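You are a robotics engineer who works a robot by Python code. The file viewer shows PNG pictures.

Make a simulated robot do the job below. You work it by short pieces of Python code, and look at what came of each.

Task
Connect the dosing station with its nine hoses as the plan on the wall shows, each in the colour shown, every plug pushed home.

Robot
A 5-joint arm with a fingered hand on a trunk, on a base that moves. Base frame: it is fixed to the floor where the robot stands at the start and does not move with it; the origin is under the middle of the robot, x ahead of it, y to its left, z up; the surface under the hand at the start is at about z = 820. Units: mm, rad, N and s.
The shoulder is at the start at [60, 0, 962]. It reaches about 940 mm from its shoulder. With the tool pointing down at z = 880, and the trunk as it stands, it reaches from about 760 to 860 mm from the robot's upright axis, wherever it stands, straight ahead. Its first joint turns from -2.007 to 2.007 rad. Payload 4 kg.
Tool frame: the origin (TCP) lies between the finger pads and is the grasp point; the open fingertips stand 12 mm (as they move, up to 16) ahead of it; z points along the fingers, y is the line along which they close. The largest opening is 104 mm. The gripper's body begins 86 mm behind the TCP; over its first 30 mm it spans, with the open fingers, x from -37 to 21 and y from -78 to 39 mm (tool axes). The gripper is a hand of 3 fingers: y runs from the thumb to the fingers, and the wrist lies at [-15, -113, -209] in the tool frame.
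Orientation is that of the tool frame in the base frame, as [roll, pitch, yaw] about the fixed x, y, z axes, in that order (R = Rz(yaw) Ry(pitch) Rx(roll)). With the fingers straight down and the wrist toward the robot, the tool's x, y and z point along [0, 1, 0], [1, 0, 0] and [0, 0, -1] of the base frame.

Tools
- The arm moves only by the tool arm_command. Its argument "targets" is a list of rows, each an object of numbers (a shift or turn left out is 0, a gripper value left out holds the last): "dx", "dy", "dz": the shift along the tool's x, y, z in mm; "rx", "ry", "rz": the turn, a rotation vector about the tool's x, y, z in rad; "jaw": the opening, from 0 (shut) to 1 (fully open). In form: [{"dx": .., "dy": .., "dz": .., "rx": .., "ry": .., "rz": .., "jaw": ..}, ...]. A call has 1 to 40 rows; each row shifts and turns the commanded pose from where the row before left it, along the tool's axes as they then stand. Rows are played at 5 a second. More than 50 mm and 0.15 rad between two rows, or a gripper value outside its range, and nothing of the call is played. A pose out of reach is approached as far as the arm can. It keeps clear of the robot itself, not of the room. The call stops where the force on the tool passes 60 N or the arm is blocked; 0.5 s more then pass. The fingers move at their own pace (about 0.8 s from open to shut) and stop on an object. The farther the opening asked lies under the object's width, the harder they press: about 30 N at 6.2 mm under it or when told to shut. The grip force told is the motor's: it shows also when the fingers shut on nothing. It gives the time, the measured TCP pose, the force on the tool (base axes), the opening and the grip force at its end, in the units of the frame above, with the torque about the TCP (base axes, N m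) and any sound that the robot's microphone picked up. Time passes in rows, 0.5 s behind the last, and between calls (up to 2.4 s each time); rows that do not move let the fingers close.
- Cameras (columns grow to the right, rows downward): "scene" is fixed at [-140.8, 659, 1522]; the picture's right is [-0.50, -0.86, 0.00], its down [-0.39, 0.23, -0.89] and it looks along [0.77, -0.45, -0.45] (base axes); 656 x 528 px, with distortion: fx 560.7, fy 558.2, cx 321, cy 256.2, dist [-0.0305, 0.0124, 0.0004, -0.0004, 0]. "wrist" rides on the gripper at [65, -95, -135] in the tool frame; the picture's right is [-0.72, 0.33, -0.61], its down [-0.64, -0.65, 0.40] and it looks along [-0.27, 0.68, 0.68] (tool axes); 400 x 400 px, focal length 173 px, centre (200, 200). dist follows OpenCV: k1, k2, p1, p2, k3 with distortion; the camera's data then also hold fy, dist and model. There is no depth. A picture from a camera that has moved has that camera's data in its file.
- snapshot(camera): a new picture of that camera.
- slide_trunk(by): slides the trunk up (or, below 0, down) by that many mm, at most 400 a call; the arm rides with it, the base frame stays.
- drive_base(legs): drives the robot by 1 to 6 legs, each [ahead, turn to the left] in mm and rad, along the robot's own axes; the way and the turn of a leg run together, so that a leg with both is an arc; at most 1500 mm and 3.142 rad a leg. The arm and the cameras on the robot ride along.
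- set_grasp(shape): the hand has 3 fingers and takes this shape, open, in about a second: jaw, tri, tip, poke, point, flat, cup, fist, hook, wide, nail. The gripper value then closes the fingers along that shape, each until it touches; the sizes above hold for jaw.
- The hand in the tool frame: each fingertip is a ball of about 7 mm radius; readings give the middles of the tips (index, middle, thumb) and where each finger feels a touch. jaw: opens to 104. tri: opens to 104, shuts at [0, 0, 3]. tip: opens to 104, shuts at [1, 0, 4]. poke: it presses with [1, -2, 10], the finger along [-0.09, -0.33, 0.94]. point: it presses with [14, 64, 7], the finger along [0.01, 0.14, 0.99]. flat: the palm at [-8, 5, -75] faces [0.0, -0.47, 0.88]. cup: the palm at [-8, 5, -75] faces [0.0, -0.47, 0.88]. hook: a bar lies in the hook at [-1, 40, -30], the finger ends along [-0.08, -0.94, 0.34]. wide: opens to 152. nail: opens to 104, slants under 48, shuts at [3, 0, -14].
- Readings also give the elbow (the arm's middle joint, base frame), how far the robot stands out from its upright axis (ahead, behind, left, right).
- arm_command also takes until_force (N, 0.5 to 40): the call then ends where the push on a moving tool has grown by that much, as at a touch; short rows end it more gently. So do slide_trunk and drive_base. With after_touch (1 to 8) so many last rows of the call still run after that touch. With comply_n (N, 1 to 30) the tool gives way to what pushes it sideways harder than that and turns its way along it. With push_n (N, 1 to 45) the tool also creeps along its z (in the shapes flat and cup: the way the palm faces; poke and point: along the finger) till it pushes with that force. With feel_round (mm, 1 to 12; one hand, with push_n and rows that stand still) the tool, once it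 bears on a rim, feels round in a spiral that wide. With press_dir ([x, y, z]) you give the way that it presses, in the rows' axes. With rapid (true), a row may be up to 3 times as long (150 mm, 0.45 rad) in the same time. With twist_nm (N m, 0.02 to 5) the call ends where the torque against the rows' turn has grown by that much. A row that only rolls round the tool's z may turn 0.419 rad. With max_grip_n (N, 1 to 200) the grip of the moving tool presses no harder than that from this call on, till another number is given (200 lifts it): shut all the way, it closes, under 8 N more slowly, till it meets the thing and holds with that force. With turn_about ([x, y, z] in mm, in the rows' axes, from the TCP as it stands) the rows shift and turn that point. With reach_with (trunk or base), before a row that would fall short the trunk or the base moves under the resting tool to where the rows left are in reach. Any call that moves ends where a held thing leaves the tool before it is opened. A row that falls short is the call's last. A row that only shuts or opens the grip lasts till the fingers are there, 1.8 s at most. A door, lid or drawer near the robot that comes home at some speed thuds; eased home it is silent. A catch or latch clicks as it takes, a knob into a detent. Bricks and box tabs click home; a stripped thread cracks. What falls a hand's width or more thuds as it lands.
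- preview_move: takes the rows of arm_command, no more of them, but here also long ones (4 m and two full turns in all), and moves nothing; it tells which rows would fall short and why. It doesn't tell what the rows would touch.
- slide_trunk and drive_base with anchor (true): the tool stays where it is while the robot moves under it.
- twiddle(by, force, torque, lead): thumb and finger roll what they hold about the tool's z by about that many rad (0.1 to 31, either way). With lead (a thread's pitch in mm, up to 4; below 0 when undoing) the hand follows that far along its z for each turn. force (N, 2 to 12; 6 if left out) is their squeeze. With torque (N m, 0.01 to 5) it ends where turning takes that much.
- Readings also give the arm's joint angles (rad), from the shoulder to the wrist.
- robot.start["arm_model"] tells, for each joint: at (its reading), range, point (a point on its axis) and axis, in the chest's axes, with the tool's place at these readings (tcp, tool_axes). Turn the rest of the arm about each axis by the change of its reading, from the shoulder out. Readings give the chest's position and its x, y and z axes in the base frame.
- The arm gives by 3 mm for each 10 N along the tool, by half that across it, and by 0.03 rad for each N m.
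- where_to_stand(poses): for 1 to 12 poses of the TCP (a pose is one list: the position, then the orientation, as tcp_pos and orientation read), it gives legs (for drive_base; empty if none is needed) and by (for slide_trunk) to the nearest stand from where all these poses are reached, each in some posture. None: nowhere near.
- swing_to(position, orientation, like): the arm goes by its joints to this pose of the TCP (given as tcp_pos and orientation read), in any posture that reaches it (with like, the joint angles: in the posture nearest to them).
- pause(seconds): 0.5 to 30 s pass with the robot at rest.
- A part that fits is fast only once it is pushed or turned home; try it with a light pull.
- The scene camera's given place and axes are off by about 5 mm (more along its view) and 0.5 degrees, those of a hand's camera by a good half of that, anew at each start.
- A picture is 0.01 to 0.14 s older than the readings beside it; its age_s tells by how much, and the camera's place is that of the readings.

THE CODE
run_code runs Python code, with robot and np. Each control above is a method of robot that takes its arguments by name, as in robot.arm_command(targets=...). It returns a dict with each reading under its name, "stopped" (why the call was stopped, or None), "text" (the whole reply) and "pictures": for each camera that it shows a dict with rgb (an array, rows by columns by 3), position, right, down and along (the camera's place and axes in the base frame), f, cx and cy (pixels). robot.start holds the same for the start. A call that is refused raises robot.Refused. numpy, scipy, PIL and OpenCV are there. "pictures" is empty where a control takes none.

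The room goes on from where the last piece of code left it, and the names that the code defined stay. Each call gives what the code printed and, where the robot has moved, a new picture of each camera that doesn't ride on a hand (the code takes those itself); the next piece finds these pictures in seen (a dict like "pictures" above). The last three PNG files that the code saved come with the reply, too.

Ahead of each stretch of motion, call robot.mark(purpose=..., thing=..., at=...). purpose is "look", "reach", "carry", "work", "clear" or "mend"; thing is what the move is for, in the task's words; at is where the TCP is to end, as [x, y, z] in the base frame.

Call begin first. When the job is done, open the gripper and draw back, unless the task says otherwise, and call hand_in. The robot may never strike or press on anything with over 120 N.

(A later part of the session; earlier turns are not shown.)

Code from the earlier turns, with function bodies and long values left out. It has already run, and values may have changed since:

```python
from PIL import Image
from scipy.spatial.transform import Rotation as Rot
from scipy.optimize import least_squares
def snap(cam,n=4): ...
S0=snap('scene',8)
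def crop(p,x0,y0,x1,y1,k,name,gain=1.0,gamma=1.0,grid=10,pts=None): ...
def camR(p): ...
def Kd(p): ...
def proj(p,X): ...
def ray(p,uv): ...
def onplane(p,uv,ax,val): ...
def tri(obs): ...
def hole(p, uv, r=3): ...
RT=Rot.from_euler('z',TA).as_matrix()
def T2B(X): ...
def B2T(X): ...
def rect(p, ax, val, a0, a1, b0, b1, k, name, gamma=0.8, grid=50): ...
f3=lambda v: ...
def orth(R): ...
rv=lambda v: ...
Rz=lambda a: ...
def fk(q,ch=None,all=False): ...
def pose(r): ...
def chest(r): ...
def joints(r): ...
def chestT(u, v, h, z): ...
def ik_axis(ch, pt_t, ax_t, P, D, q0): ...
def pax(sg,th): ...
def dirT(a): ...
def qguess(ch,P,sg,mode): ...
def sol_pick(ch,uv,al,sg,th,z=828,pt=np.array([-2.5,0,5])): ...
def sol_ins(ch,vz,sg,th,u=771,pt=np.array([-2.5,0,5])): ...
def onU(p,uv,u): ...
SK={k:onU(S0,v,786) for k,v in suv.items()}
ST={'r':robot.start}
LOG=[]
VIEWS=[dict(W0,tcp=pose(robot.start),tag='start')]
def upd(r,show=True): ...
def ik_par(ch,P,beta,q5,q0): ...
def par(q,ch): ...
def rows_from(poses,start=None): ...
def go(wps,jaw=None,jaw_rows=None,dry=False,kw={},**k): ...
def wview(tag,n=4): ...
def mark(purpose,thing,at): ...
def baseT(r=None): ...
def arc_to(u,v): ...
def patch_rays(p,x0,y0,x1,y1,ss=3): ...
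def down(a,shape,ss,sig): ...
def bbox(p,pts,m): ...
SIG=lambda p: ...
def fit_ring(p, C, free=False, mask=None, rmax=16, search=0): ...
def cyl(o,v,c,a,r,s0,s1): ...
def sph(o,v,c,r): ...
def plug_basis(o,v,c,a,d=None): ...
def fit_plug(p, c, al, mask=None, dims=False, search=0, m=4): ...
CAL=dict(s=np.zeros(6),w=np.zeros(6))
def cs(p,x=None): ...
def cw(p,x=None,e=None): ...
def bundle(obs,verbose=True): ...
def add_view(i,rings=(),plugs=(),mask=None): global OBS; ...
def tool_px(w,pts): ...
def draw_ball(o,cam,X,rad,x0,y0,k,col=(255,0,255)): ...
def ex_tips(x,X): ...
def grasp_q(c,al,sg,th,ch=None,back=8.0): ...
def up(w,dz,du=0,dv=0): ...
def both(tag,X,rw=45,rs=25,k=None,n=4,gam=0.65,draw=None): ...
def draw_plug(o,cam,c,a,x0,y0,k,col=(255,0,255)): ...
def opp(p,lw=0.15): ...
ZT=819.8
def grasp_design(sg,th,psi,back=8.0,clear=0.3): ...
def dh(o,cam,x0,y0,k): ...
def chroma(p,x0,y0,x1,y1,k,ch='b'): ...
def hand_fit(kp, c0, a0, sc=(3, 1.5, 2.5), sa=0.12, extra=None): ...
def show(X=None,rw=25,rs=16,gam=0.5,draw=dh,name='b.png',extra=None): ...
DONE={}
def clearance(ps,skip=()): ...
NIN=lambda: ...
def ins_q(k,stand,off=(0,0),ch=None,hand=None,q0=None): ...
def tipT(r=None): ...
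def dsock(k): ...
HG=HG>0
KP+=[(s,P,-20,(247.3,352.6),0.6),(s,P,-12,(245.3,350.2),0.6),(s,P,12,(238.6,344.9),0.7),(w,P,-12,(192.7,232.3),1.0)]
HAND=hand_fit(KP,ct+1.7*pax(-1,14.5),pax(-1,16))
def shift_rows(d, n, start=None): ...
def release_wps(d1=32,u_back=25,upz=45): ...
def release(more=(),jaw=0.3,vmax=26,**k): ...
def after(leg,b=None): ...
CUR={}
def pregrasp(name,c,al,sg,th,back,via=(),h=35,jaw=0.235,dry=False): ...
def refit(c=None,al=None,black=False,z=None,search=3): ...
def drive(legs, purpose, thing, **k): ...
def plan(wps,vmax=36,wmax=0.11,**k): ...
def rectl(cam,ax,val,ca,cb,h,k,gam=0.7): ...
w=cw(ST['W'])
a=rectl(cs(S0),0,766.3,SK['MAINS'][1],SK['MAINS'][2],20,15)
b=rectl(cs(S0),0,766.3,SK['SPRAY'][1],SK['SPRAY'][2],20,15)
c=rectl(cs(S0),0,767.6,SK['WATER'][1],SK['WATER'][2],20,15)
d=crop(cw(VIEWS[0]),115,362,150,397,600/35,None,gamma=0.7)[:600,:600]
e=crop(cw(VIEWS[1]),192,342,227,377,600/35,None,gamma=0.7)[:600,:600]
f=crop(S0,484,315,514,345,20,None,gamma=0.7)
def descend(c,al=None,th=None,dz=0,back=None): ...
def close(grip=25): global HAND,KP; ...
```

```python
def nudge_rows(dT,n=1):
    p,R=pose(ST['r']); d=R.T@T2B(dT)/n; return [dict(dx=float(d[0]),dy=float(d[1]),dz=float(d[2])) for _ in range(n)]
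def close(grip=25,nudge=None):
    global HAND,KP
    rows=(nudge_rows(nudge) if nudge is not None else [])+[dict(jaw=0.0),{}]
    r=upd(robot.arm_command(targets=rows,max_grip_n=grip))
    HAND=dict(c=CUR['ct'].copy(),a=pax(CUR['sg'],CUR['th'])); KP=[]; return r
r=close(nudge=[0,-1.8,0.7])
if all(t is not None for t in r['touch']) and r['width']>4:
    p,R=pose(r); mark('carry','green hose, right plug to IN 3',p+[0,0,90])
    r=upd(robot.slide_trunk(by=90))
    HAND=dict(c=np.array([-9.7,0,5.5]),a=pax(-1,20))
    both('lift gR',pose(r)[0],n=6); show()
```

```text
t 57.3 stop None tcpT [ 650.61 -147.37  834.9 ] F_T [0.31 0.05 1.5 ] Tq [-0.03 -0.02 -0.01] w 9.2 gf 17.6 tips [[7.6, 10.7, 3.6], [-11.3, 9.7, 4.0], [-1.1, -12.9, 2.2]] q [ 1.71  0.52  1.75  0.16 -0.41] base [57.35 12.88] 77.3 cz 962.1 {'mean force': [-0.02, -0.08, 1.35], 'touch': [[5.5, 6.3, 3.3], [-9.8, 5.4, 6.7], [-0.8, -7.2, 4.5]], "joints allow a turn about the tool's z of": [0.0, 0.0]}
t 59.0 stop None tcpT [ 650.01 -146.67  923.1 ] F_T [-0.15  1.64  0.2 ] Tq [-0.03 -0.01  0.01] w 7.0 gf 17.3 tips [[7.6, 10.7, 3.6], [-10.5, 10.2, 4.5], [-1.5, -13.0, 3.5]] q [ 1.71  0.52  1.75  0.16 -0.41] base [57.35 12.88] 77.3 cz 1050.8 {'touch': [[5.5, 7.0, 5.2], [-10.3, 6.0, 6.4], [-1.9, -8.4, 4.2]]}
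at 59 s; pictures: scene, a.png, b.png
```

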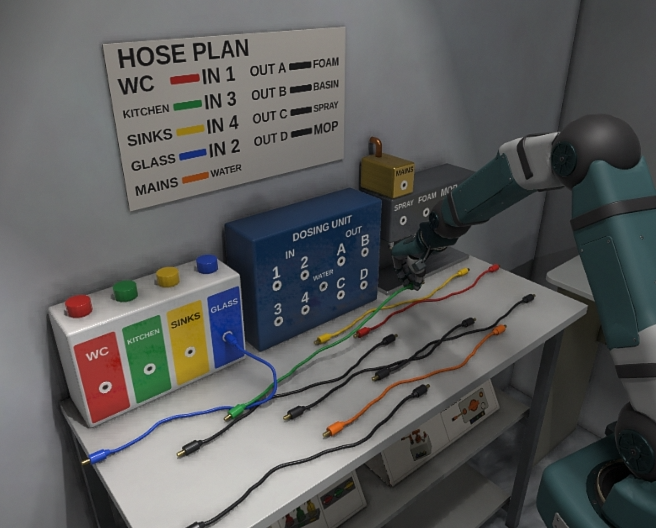

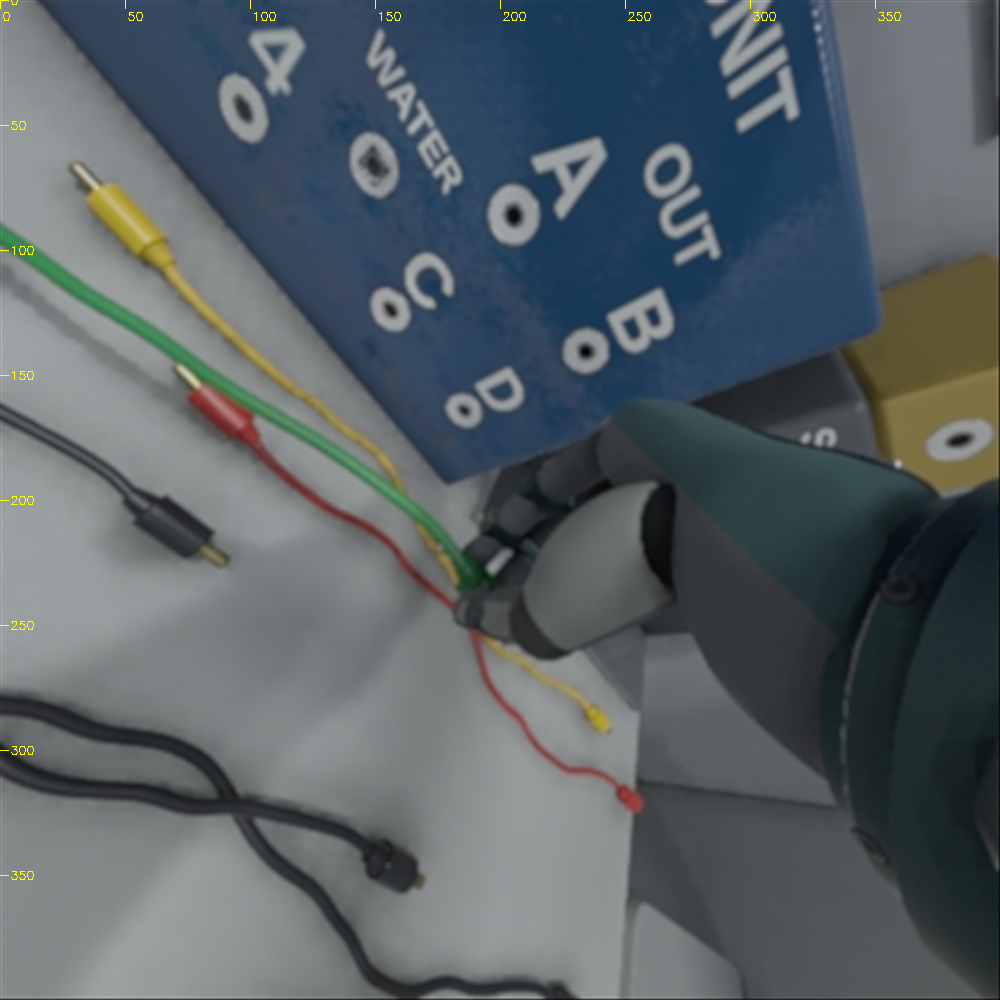

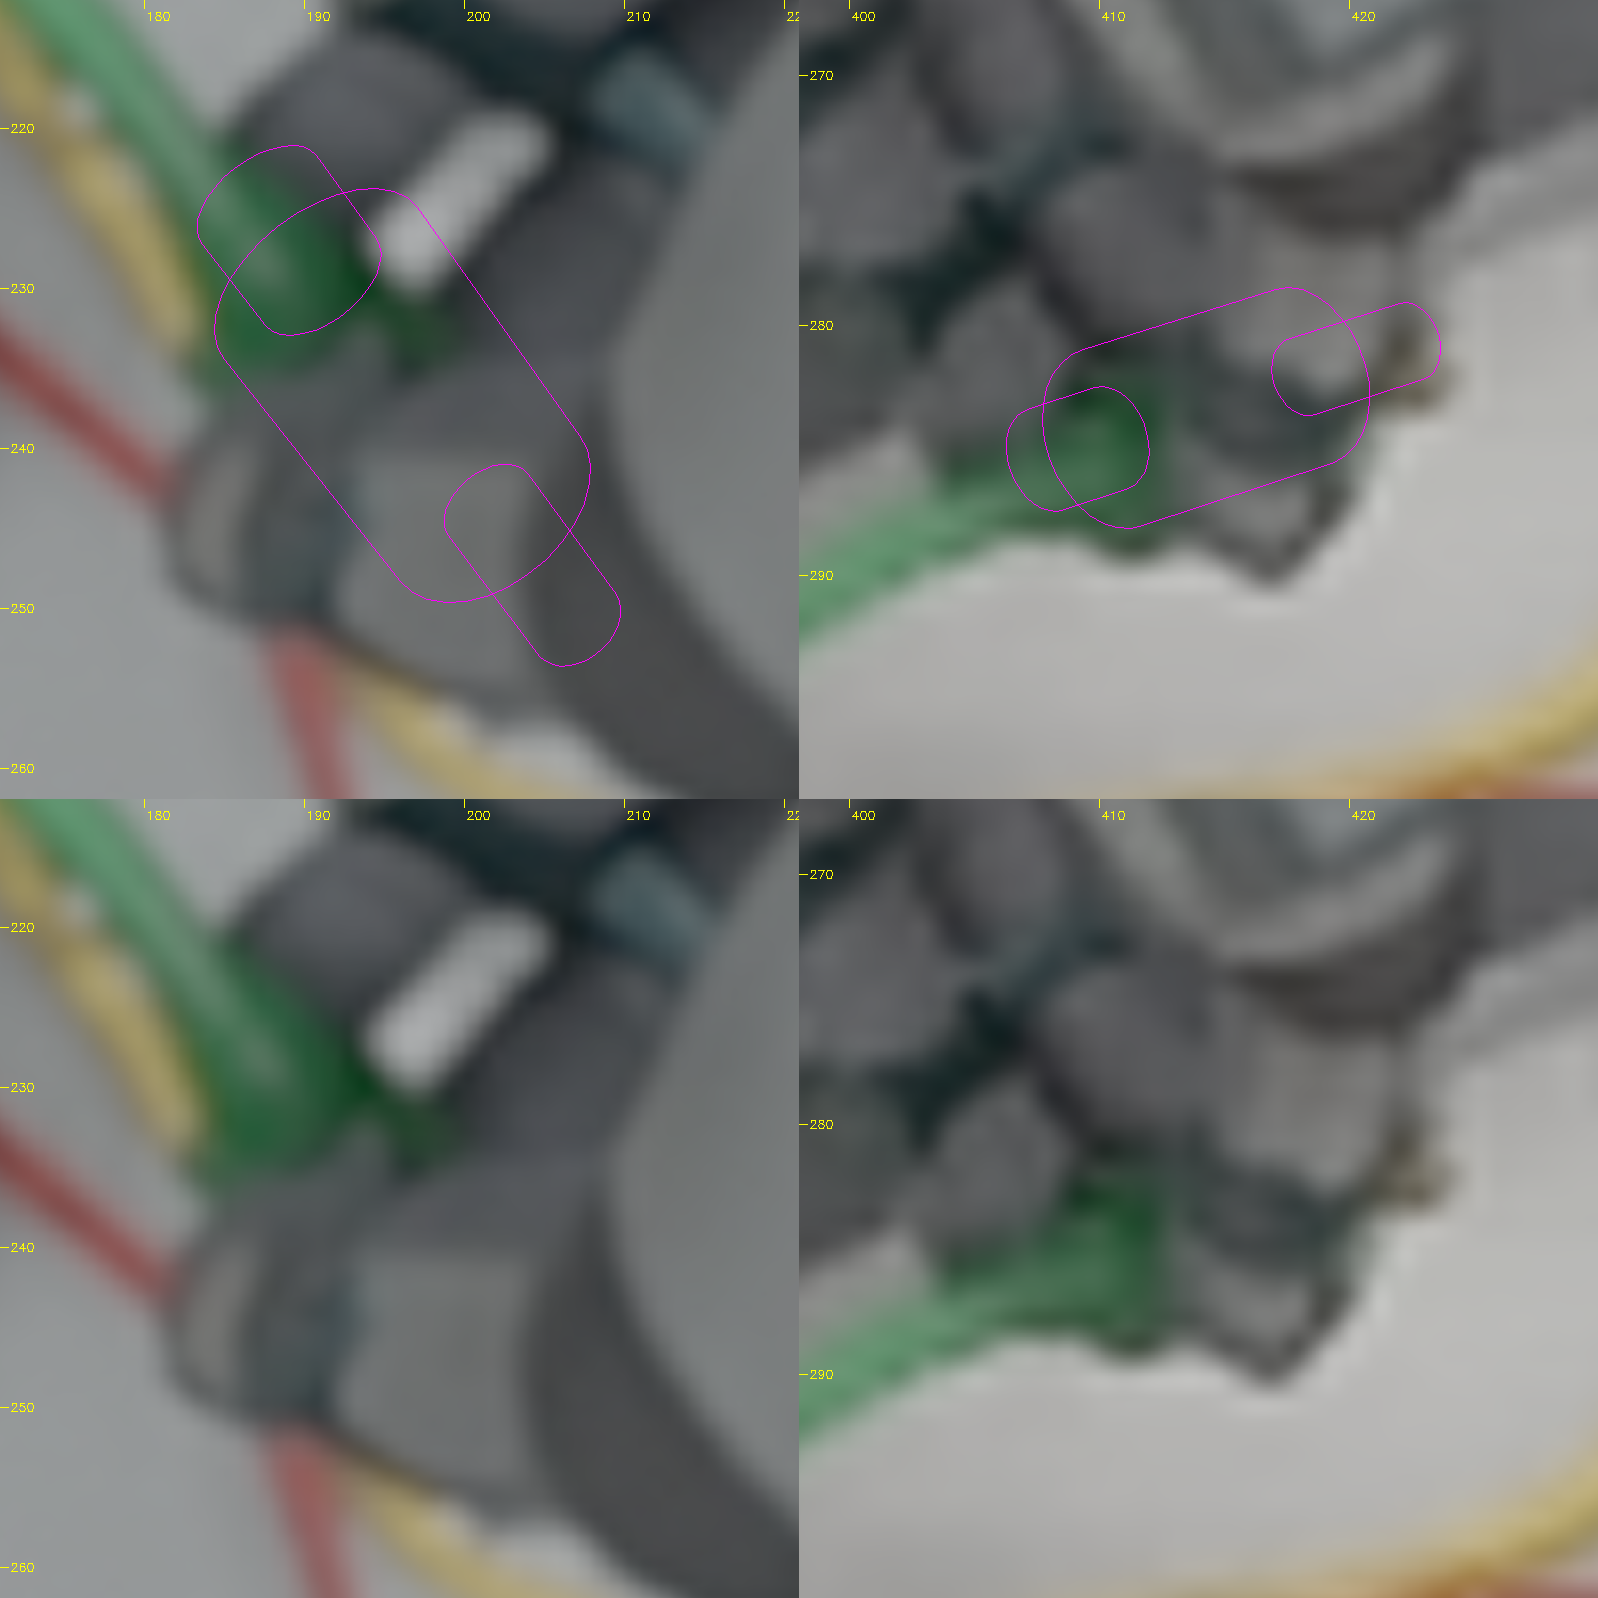

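```python
P=pose(ST['r']); s=cs(ST['S']); w=cw(ST['W'])
KP=[(s,P,25,(422.3,282.0),0.5),(s,P,-12,(410.3,285.5),0.6),(s,P,-20,(407.3,286.2),0.8),(w,P,-12,(190.3,231.5),1.0),(w,P,-20,(186.3,226.3),1.0)]
H0=(np.array([-9,-0.8,7.5]),pax(-1,18))
HAND=hand_fit(KP,*H0)
def preins(k,stand=25,via=(),name=None,vmax=28,dry=False,blend=50):
    ch=chest(ST['r']); q=ins_q(k,stand); g=par(q,ch); print(q,B2T(g[:3]))
    wp=[v(g) if callable(v) else v for v in via]+[g]
    qs,ps=plan(wp,vmax=vmax,blend=blend); print(len(qs),'clear',clearance(ps),'home',clearance([fk(ins_q(k,-14),ch)]))
    if dry: return qs,ps
    mark('carry',name or CUR['name']+' to '+k,g[:3]); r=go(wp,vmax=vmax,blend=blend); print(tipT(),SK[k])
    look_ins(k); return r
def look_ins(k,n=6):
    both('pre '+k,T2B(SK[k]),n=n); p,R=pose(ST['r']); show(p+R@(HAND['c']+15*HAND['a']),rw=32,rs=20,extra=dsock(k))
def wpT(u,v,z,g,fr=1.0):
    g0=par(joints(ST['r']),chest(ST['r'])); return np.r_[T2B([u,v,z]),g0[3:]+(g[3:]-g0[3:])*fr]
preins('3',via=[lambda g:wpT(675,-60,965,g,0.5),lambda g:wpT(690,70,925,g,0.95)],name='green hose, right plug to IN 3')
```

```text
c [-9.96 -0.42  8.22] a [-0.93  0.    0.37] theta 21.5 yaw 0.2 tip [-34.14  -0.3   17.77] res [ 0.2 -0.1  0.9 -0.2  1.2 -0.1 -0.6 -0.8 -0.2 -0.6] sd [1.33 1.13 1.19 0.04 0.04]
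[ 1.2   0.76  1.37  0.7  -1.64] [705.06 125.31 883.39]
19 clear {} home {'can': (24.9, 7), 'dos': (4.1, 1)}
19 rows max 23.4 0.125 every row is in reach
t 63.1 stop None tcpT [707.56 123.71 884.9 ] F_T [-0.62 -0.11 -0.9 ] Tq [ 0.02 -0.02  0.02] w 6.3 gf 17.6 tips [[8.5, 8.7, 3.6], [-10.5, 10.2, 4.5], [-1.3, -12.7, 3.4]] q [ 1.21  0.76  1.37  0.71 -1.65] base [57.35 12.88] 77.3 cz 1050.8 {'touch': [[5.8, 6.3, 5.2], [-10.3, 6.4, 5.4], [-0.4, -8.7, 4.0]], "joints allow a turn about the tool's z of": [0.349, 0.0]}
  err [ 2.49 -1.6   1.51] [-1.   0.8  1.3]
(array([745.82, 120.8 , 881.93]), array([-0.25, -0.05])) [768.33 122.2  880.45]
at 63 s; pictures: scene, a.png, b.png
```

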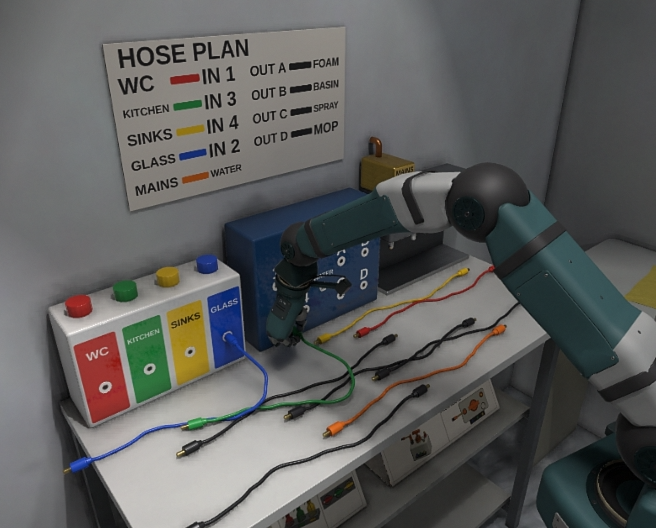

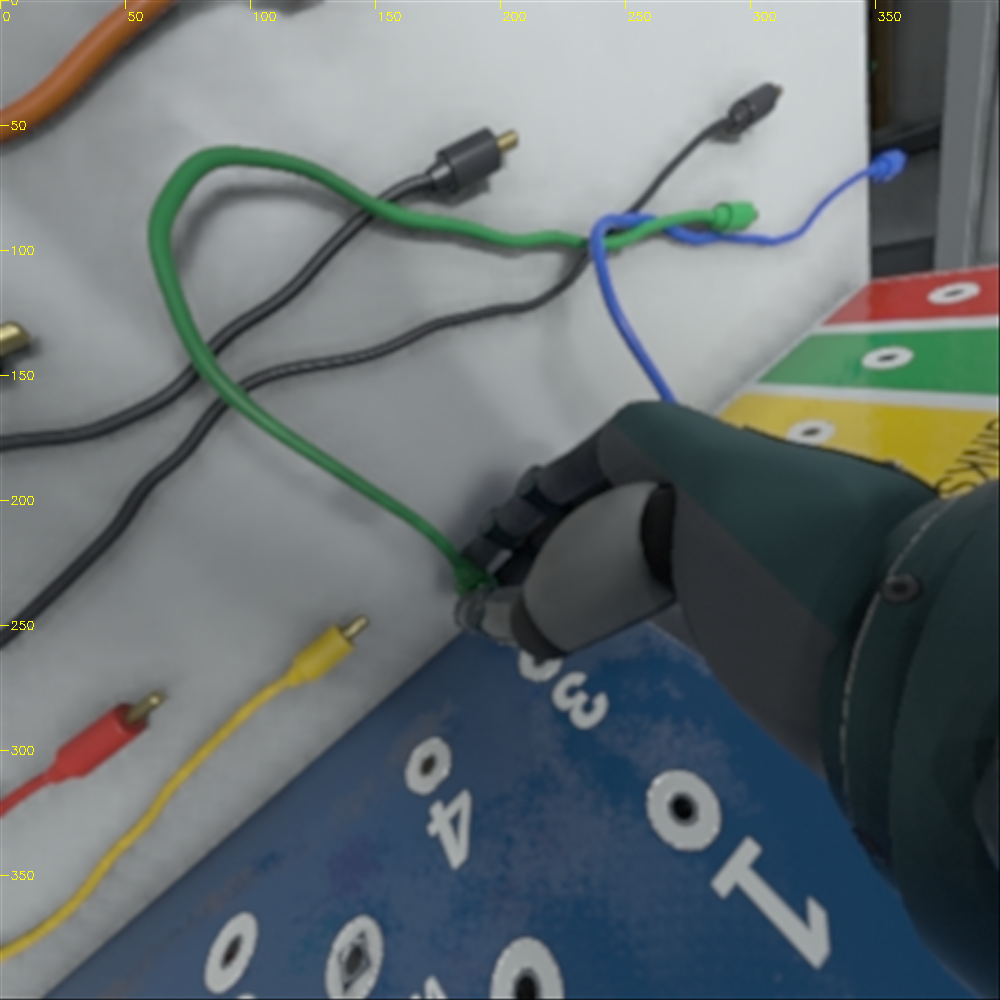

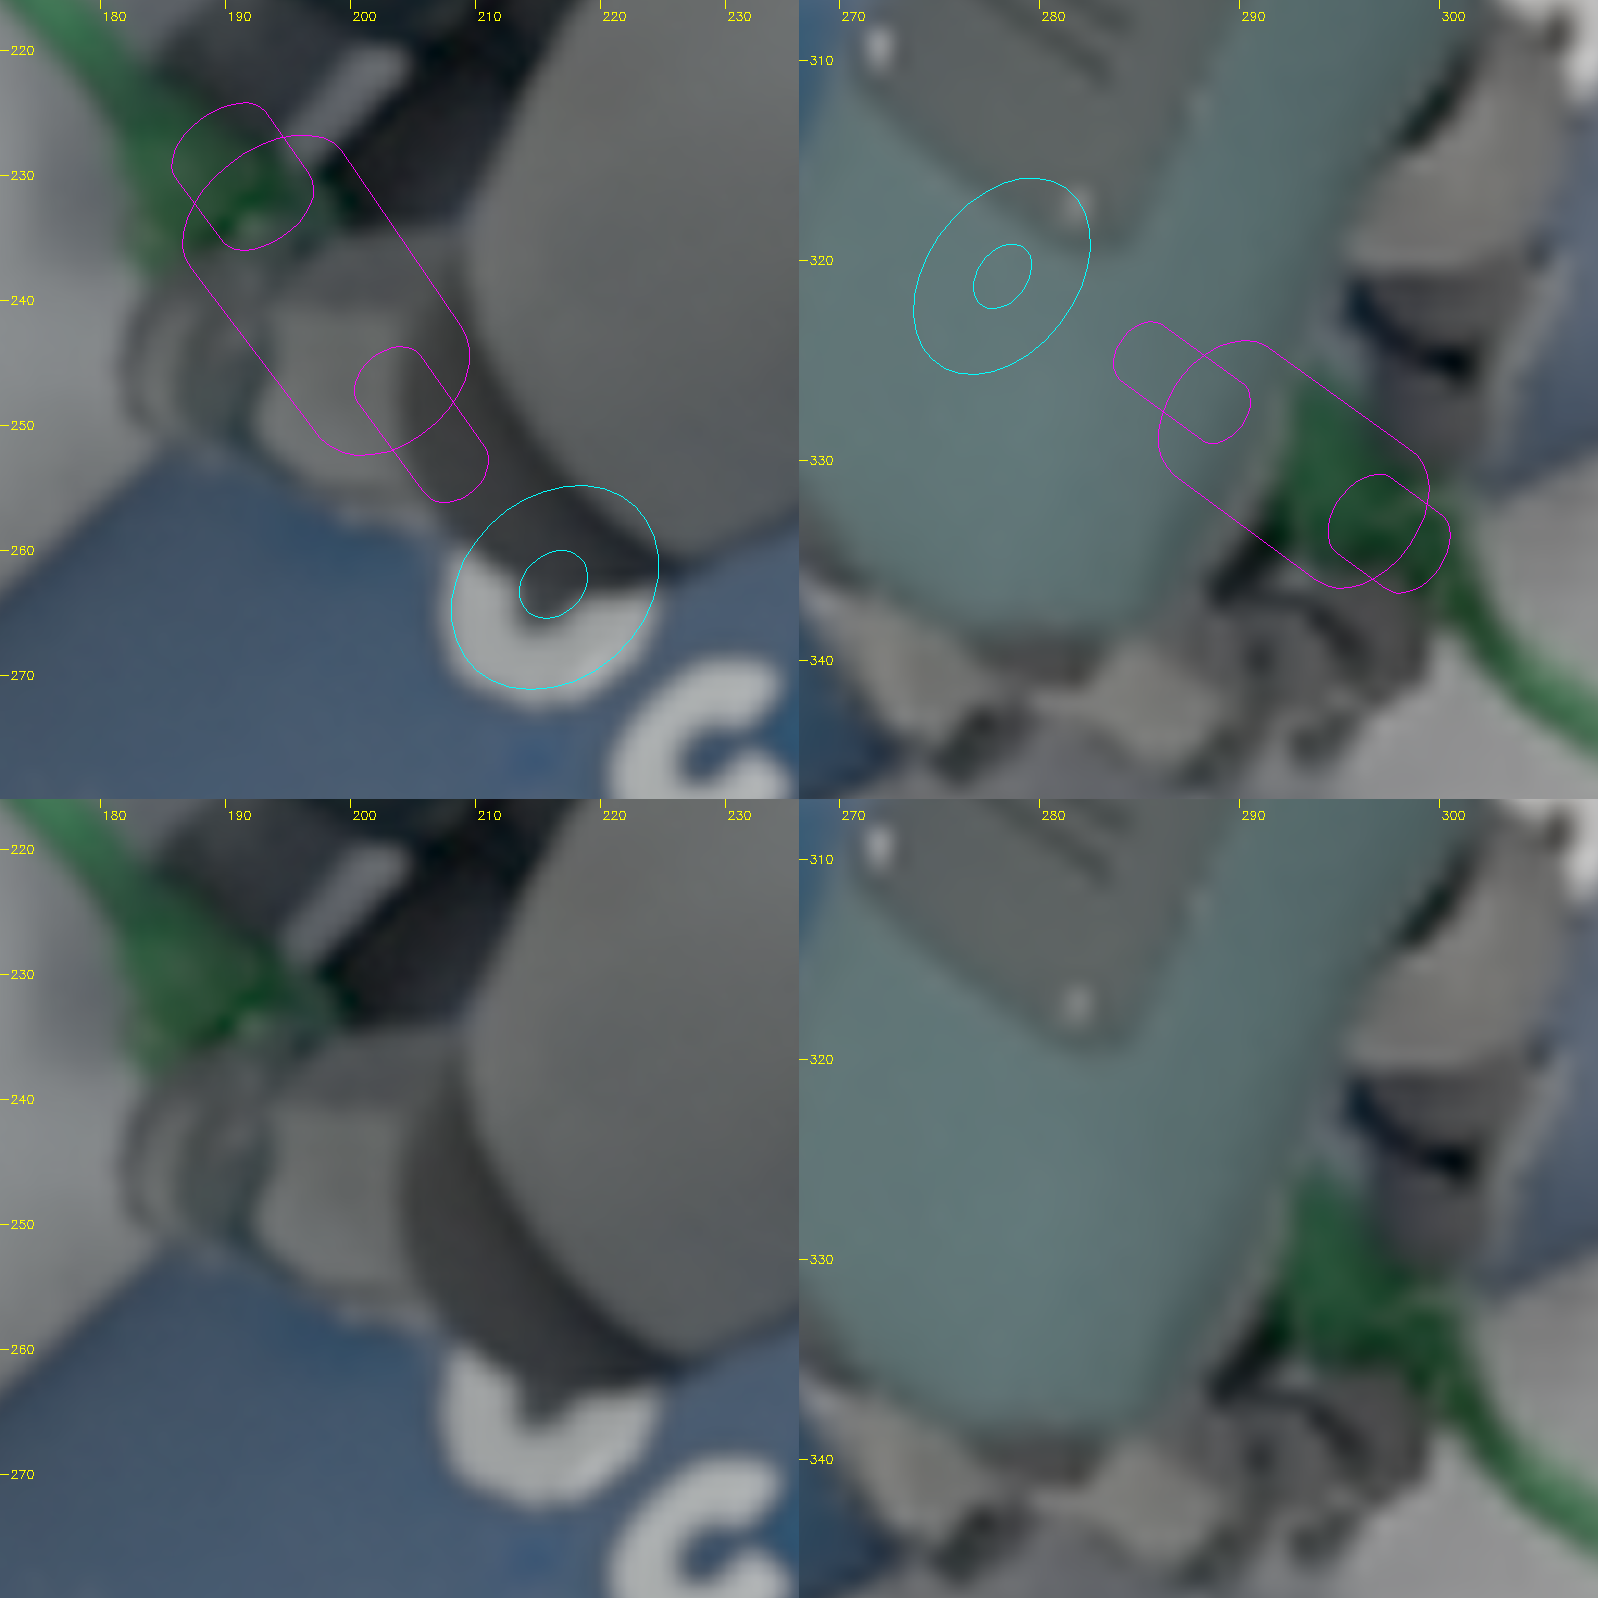

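```python
ms=[];mr=[]
for w in VIEWS:
    p,R=w['tcp']; b=w.get('raw') or w; ms.append(R.T@(b['position']-p)); mr.append(Rot.from_matrix(R.T@camR(b)).as_rotvec())
ms=np.array(ms); mr=np.array(mr); print(ms.mean(0),ms.std(0),mr.std(0)*1000)
MP=ms.mean(0); MR=Rot.from_rotvec(mr).mean().as_matrix()
def mount(): return MP+MR@CAL['w'][:3],MR@rv(CAL['w'][3:]*1e-3)
def wcam(w,P):
    mp,mR=mount(); q=dict(w); q.pop('raw',None); q['position']=P[0]+P[1]@mp; q['right'],q['down'],q['along']=(P[1]@mR).T; return q
def prior_pose(w):
    r=w['read']; p1,R1=w['tcp']; b=w.get('raw') or w; R2=camR(b)@MR.T; p2=b['position']-R2@MP
    p3,R3=fk(joints(r),chest(r)); p3=p3+T2B([-0.3,0.3,-0.5])
    return (p1+p2+p3)/3,Rot.from_matrix([R1,R2,R3]).mean().as_matrix()
def vis_rings(cam,mask,extra_skip=()):
    out=[]; t=np.linspace(0,2*np.pi,16)
    for k in SK:
        if k in DONE or k in extra_skip: continue
        X=T2B(SK[k]+np.c_[0*t,np.cos(t),np.sin(t)]*12); d=(X-cam['position'])@cam['along']
        if d.min()<20: continue
        uv=proj(cam,X).round().astype(int)
        if uv.min()<3 or uv.max()>396: continue
        dd=T2B(SK[k])-cam['position']
        if mask[uv[:,1],uv[:,0]].mean()>0.45 and (dd@NIN())/np.linalg.norm(dd)>0.12: out.append(k)
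    return out
def fuse(w=None,mask=None,skip=(),verbose=True):
    w=w or ST['W']; mask=HG if mask is None else mask; P0_=prior_pose(w); cam=wcam(w,P0_); ob=[]
    for k in vis_rings(cam,mask,skip):
        try: X,uv,e,_=fit_ring(cam,SK[k],mask=mask)
        except Exception: continue
        if 1e-3<np.linalg.norm(X-SK[k])<7: ob.append((k,uv))
    def un(x): return P0_[0]+x[:3],rv(x[3:]*1e-3)@P0_[1]
    def f(x):
        c=wcam(w,un(x)); return np.r_[x[:3]/0.6,x[3:]/1.3,np.concatenate([(proj(c,T2B(SK[k]))[0]-uv)/0.25 for k,uv in ob]) if ob else []]
    s_=least_squares(f,np.zeros(6),loss='soft_l1',f_scale=1.5); P=un(s_.x); w['P']=P; w['rings']=ob
    if verbose: print('fuse',[k for k,_ in ob],'shift',B2T(s_.x[:3]),'res',(s_.fun[6:]*0.25).round(1),'vs reading',B2T(P[0]-w['tcp'][0]))
    return P
def curP():
    w=ST.get('W'); 
    return w['P'] if w is not None and 'P' in w and w['read']['t']==ST['r']['t'] else pose(ST['r'])
def dh(o,cam,x0,y0,k):
    p,R=curP(); draw_plug(o,cam,p+R@HAND['c'],R@HAND['a'],x0,y0,k)
def show(X=None,rw=25,rs=16,gam=0.5,name='b.png',extra=None):
    p,R=curP(); X=p+R@HAND['c'] if X is None else X; out=[]
    for cam,r_ in((wcam(ST['W'],(p,R)),rw),(cs(ST['S']),rs)):
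        c=proj(cam,X)[0].round(); kk=400/r_
        o=crop(cam,c[0]-r_,c[1]-r_,c[0]+r_,c[1]+r_,kk,None,gamma=gam); o2=o.copy()
        dh(o,cam,c[0]-r_,c[1]-r_,kk)
        if extra: extra(o,cam,c[0]-r_,c[1]-r_,kk)
        out.append(np.vstack([o[:799,:799],o2[:799,:799]]))
    Image.fromarray(np.hstack(out)).save(name)
def tipT(r=None):
    p,R=curP(); a=B2T(R@HAND['a']); return B2T(p+R@(HAND['c']+26*HAND['a'])),np.degrees([np.arctan2(a[1],a[0]),np.arcsin(a[2])])
Wl=VIEWS[-2]; Pl=fuse(Wl); Sl=KP[0][0]; wl=wcam(Wl,Pl)
KP=[(Sl,Pl,25,(422.3,282.0),0.5),(Sl,Pl,-12,(410.3,285.5),0.6),(Sl,Pl,-20,(407.3,286.2),0.8),(wl,Pl,-12,(190.3,231.5),1.0),(wl,Pl,-20,(186.3,226.3),1.0)]
HAND=hand_fit(KP,*H0)
P=fuse(); print(tipT()); show(rw=25,rs=16,gam=0.42,extra=dsock('3'))
```

```text
[  64.95  -95.71 -134.84] [1.08 0.5  0.92] [2.03 1.83 1.56]
fuse ['4', 'WATER', 'A', 'B', 'C', 'D'] shift [ 0.94 -0.31  0.33] res [ 0.1 -0.1 -0.   0.1  0.1  0.  -0.2 -0.   0.1 -0.1 -0.  -0.1] vs reading [ 0.46 -1.06  1.26]
c [-8.32 -0.73  8.98] a [-0.93 -0.01  0.36] theta 21.0 yaw -0.5 tip [-32.59  -0.96  18.29] res [ 0.1 -0.2  0.5 -0.3  0.8 -0.1 -0.4 -0.5 -0.1 -0.4] sd [1.33 1.13 1.19 0.04 0.04]
fuse ['WC', 'KITCHEN', '1', '3', '4', 'C'] shift [-0.36  0.54 -1.24] res [-0.   0.1  0.1 -0.  -0.   0.1 -0.3 -0.1  0.2 -0.   0.  -0.1] vs reading [-1.37  0.28 -1.82]
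(array([743.19, 119.9 , 879.64]), array([-0.58,  0.84]))
at 63 s; pictures: b.png
```

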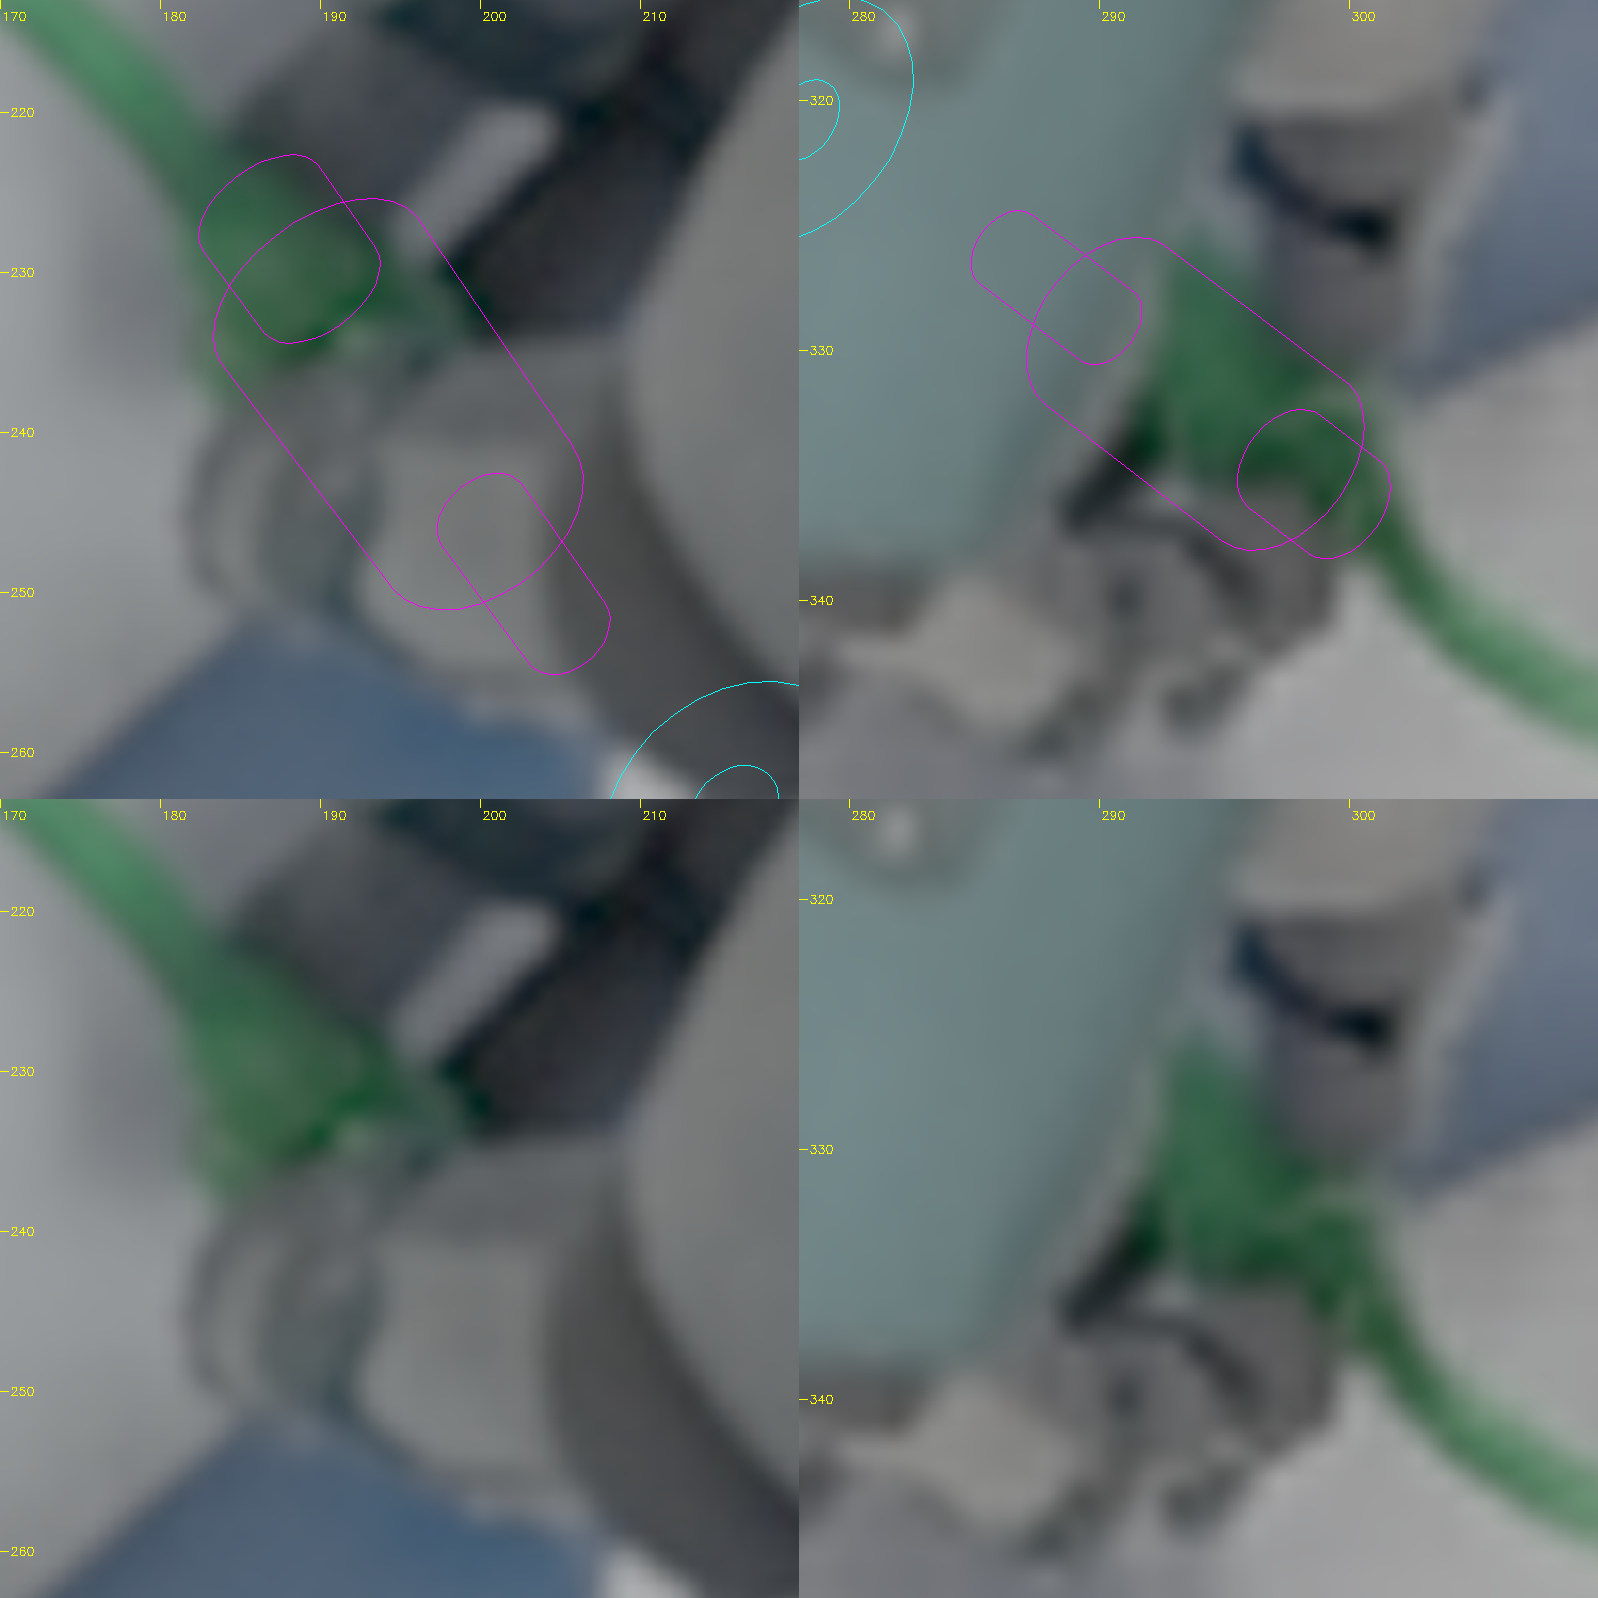

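```python
def rows_from(poses,start=None):
    if start is None:
        w=ST.get('W')
        if w is not None and w['read']['t']==ST['r']['t']: start=w['P'] if 'P' in w else prior_pose(w)
        else:
            p1,R1=pose(ST['r']); p3,R3=fk(joints(ST['r']),chest(ST['r'])); start=((p1+p3+T2B([-0.3,0.3,-0.5]))/2,Rot.from_matrix([R1,R3]).mean().as_matrix())
    p,R=start; out=[]
    for p2,R2 in poses:
        d=R.T@(p2-p); w=Rot.from_matrix(R.T@R2).as_rotvec()
        out.append(dict(dx=float(d[0]),dy=float(d[1]),dz=float(d[2]),rx=float(w[0]),ry=float(w[1]),rz=float(w[2]))); p,R=p2,R2
    return out
w=wcam(ST['W'],P); s=cs(ST['S'])
KP=[(s,P,-12,(297.8,333.3),0.6),(s,P,-20,(299.8,335.3),0.7),(w,P,-12,(188.8,232.5),0.8),(w,P,-20,(185.0,226.8),0.8)]
a0=HAND['a']+[0,0.05,0]; HAND=hand_fit(KP,HAND['c'],a0/np.linalg.norm(a0),sc=(1.5,1,1),sa=0.04); print(tipT())
def enter(k,depth=9,off=(0,0),f=4.0):
    ch=chest(ST['r']); st=(SK[k]-tipT()[0])[0]
    g1=par(ins_q(k,min(10,max(st-3,2)),off),ch); g2=par(ins_q(k,-depth,off),ch)
    mark('work','push the plug into '+k,g2[:3])
    r=go([g1,g2],vmax=3.5,wmax=0.04,blend=3,ease=1,kw=dict(until_force=f)); t,a=tipT(); print('tip-socket',t-SK[k],a); return r
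r=enter('3')
```

```text
c [-8.35 -1.45  9.2 ] a [-0.93  0.05  0.35] theta 20.7 yaw 2.7 tip [-32.63  -0.22  18.41] res [ 0.1  1.   0.9  0.4  0.6 -0.5  0.5  0.7] sd [0.78 0.66 0.76 0.03 0.04]
(array([743.27, 120.44, 879.13]), array([ 2.14, -0.88]))
11 rows max 3.5 0.01 every row is in reach
t 65.8 stop stopped in row 11: the force on the tool changed by as much as was asked; the commanded pose now lies on the row's line, as far along as the tool got tcpT [734.14 128.1  884.6 ] F_T [-3.31  0.21 -1.  ] Tq [-0.01  0.03 -0.04] w 4.5 gf 21.0 tips [[7.4, 9.3, 3.8], [-11.6, 8.4, 4.2], [-0.9, -13.5, 2.5]] q [ 1.21  0.84  1.23  0.76 -1.6 ] base [57.35 12.88] 77.3 cz 1050.8 {'touch': [[6.1, 6.0, 6.0], [-10.8, 4.7, 5.4], [-0.9, -7.7, 4.3]], "joints allow a turn about the tool's z of": [0.175, -0.175], 'stopped in row 11': "the force on the tool changed by as much as was asked; the commanded pose now lies on the row's line, as far along as the tool got"}
  err [-6.23  0.85  0.7 ] [ 1.3  1.1 -1.6]
tip-socket [2.75 0.74 0.65] [-0.42 -0.06]
at 66 s; pictures: scene
```

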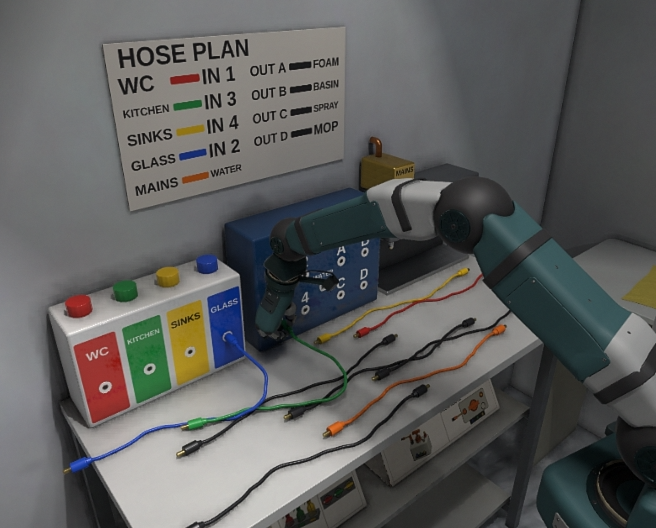

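```python
def look_ins(k,n=6,rw=28,rs=17):
    both('pre '+k,T2B(SK[k]),n=n); p,R=fuse(); t,a=tipT(); print('tip-socket',t-SK[k],a); show(p+R@(HAND['c']+8*HAND['a']),rw=rw,rs=rs,gam=0.45,extra=dsock(k))
look_ins('3')
```

```text
fuse ['WC', 'KITCHEN', 'SINKS', '1', '4'] shift [-0.01  0.15 -0.54] res [-0.1  0.   0.3 -0.   0.   0.  -0.2 -0.   0.1  0. ] vs reading [-0.35  0.65 -0.27]
tip-socket [2.4  1.4  0.39] [-0.43 -0.04]
at 66 s; pictures: a.png, b.png
```

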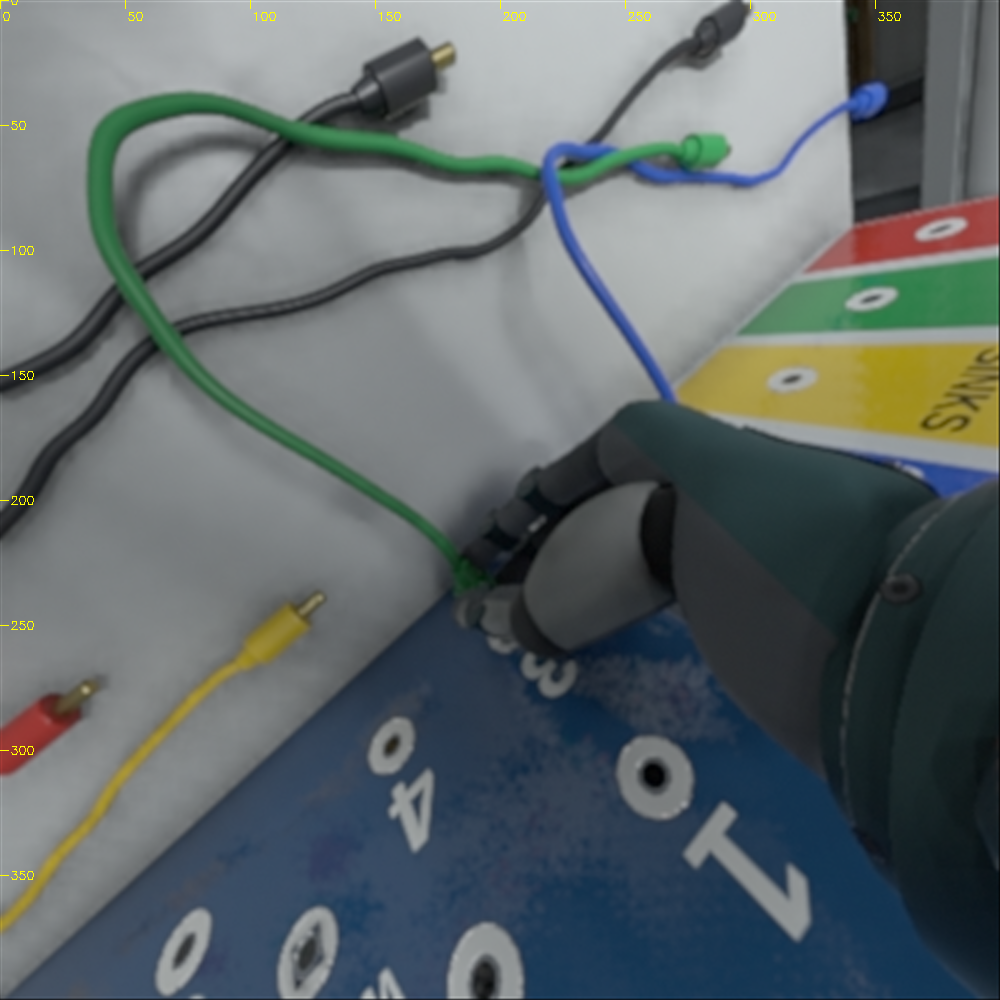

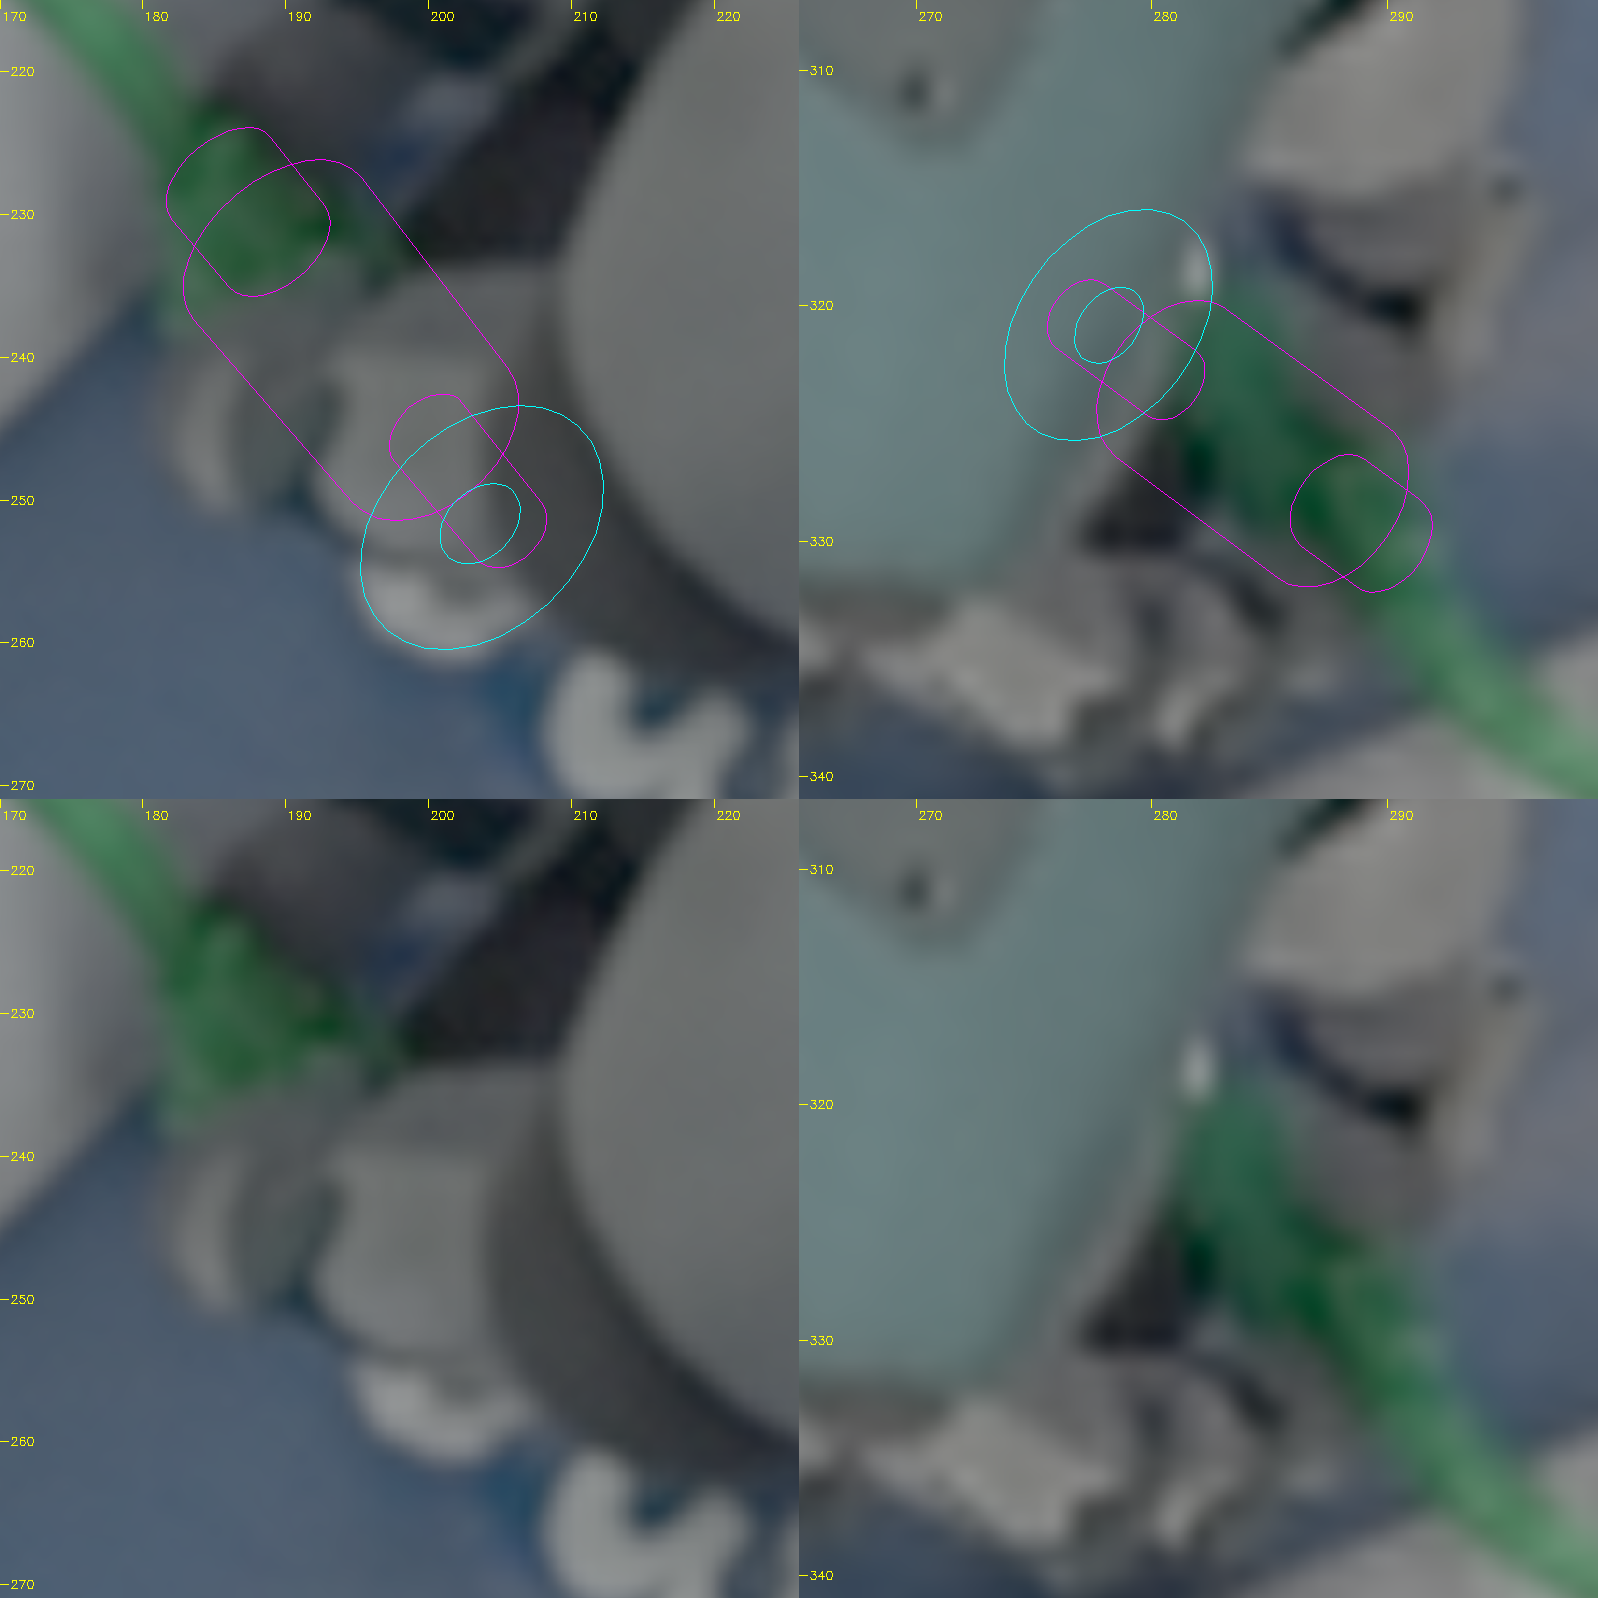

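```python
P=curP(); w=wcam(ST['W'],P); s=cs(ST['S'])
KP=[(s,P,-12,(288.0,327.8),0.6),(s,P,-20,(289.8,330.0),0.7),(s,P,12,(282.3,322.4),0.8),(w,P,-12,(188.0,232.0),0.8),(w,P,-20,(184.7,226.3),0.8),(w,P,25,(201.8,253.8),0.7)]
ex=lambda c,a:[(B2T(P[0]+P[1]@(c+26*a))[0]-SK['3'][0]-0.3)/0.7]
HAND=hand_fit(KP,HAND['c'],HAND['a'],sc=(2,1.5,1.5),sa=0.12,extra=ex); t,a=tipT(); print(t-SK['3'],a)
show(P[0]+P[1]@(HAND['c']+8*HAND['a']),rw=22,rs=13,gam=0.45,extra=dsock('3'))
o=chroma(w,185,235,215,265,26); o2=crop(w,185,235,215,265,26,None,gain=1.8); Image.fromarray(np.hstack([o,o2])).save('a.png')
```

```text
c [-6.77 -3.36  9.15] a [-0.91 -0.04  0.41] theta 24.2 yaw -2.2 tip [-30.47  -4.34  19.82] res [ 0.6  0.9  0.8  0.3  0.3  0.6  0.6 -0.2  0.6  0.3  0.3 -0.1  0.5] sd [0.54 0.49 0.65 0.03 0.03]
[ 0.65 -3.09  1.03] [-6.41 -0.05]
at 66 s; pictures: b.png, a.png
```

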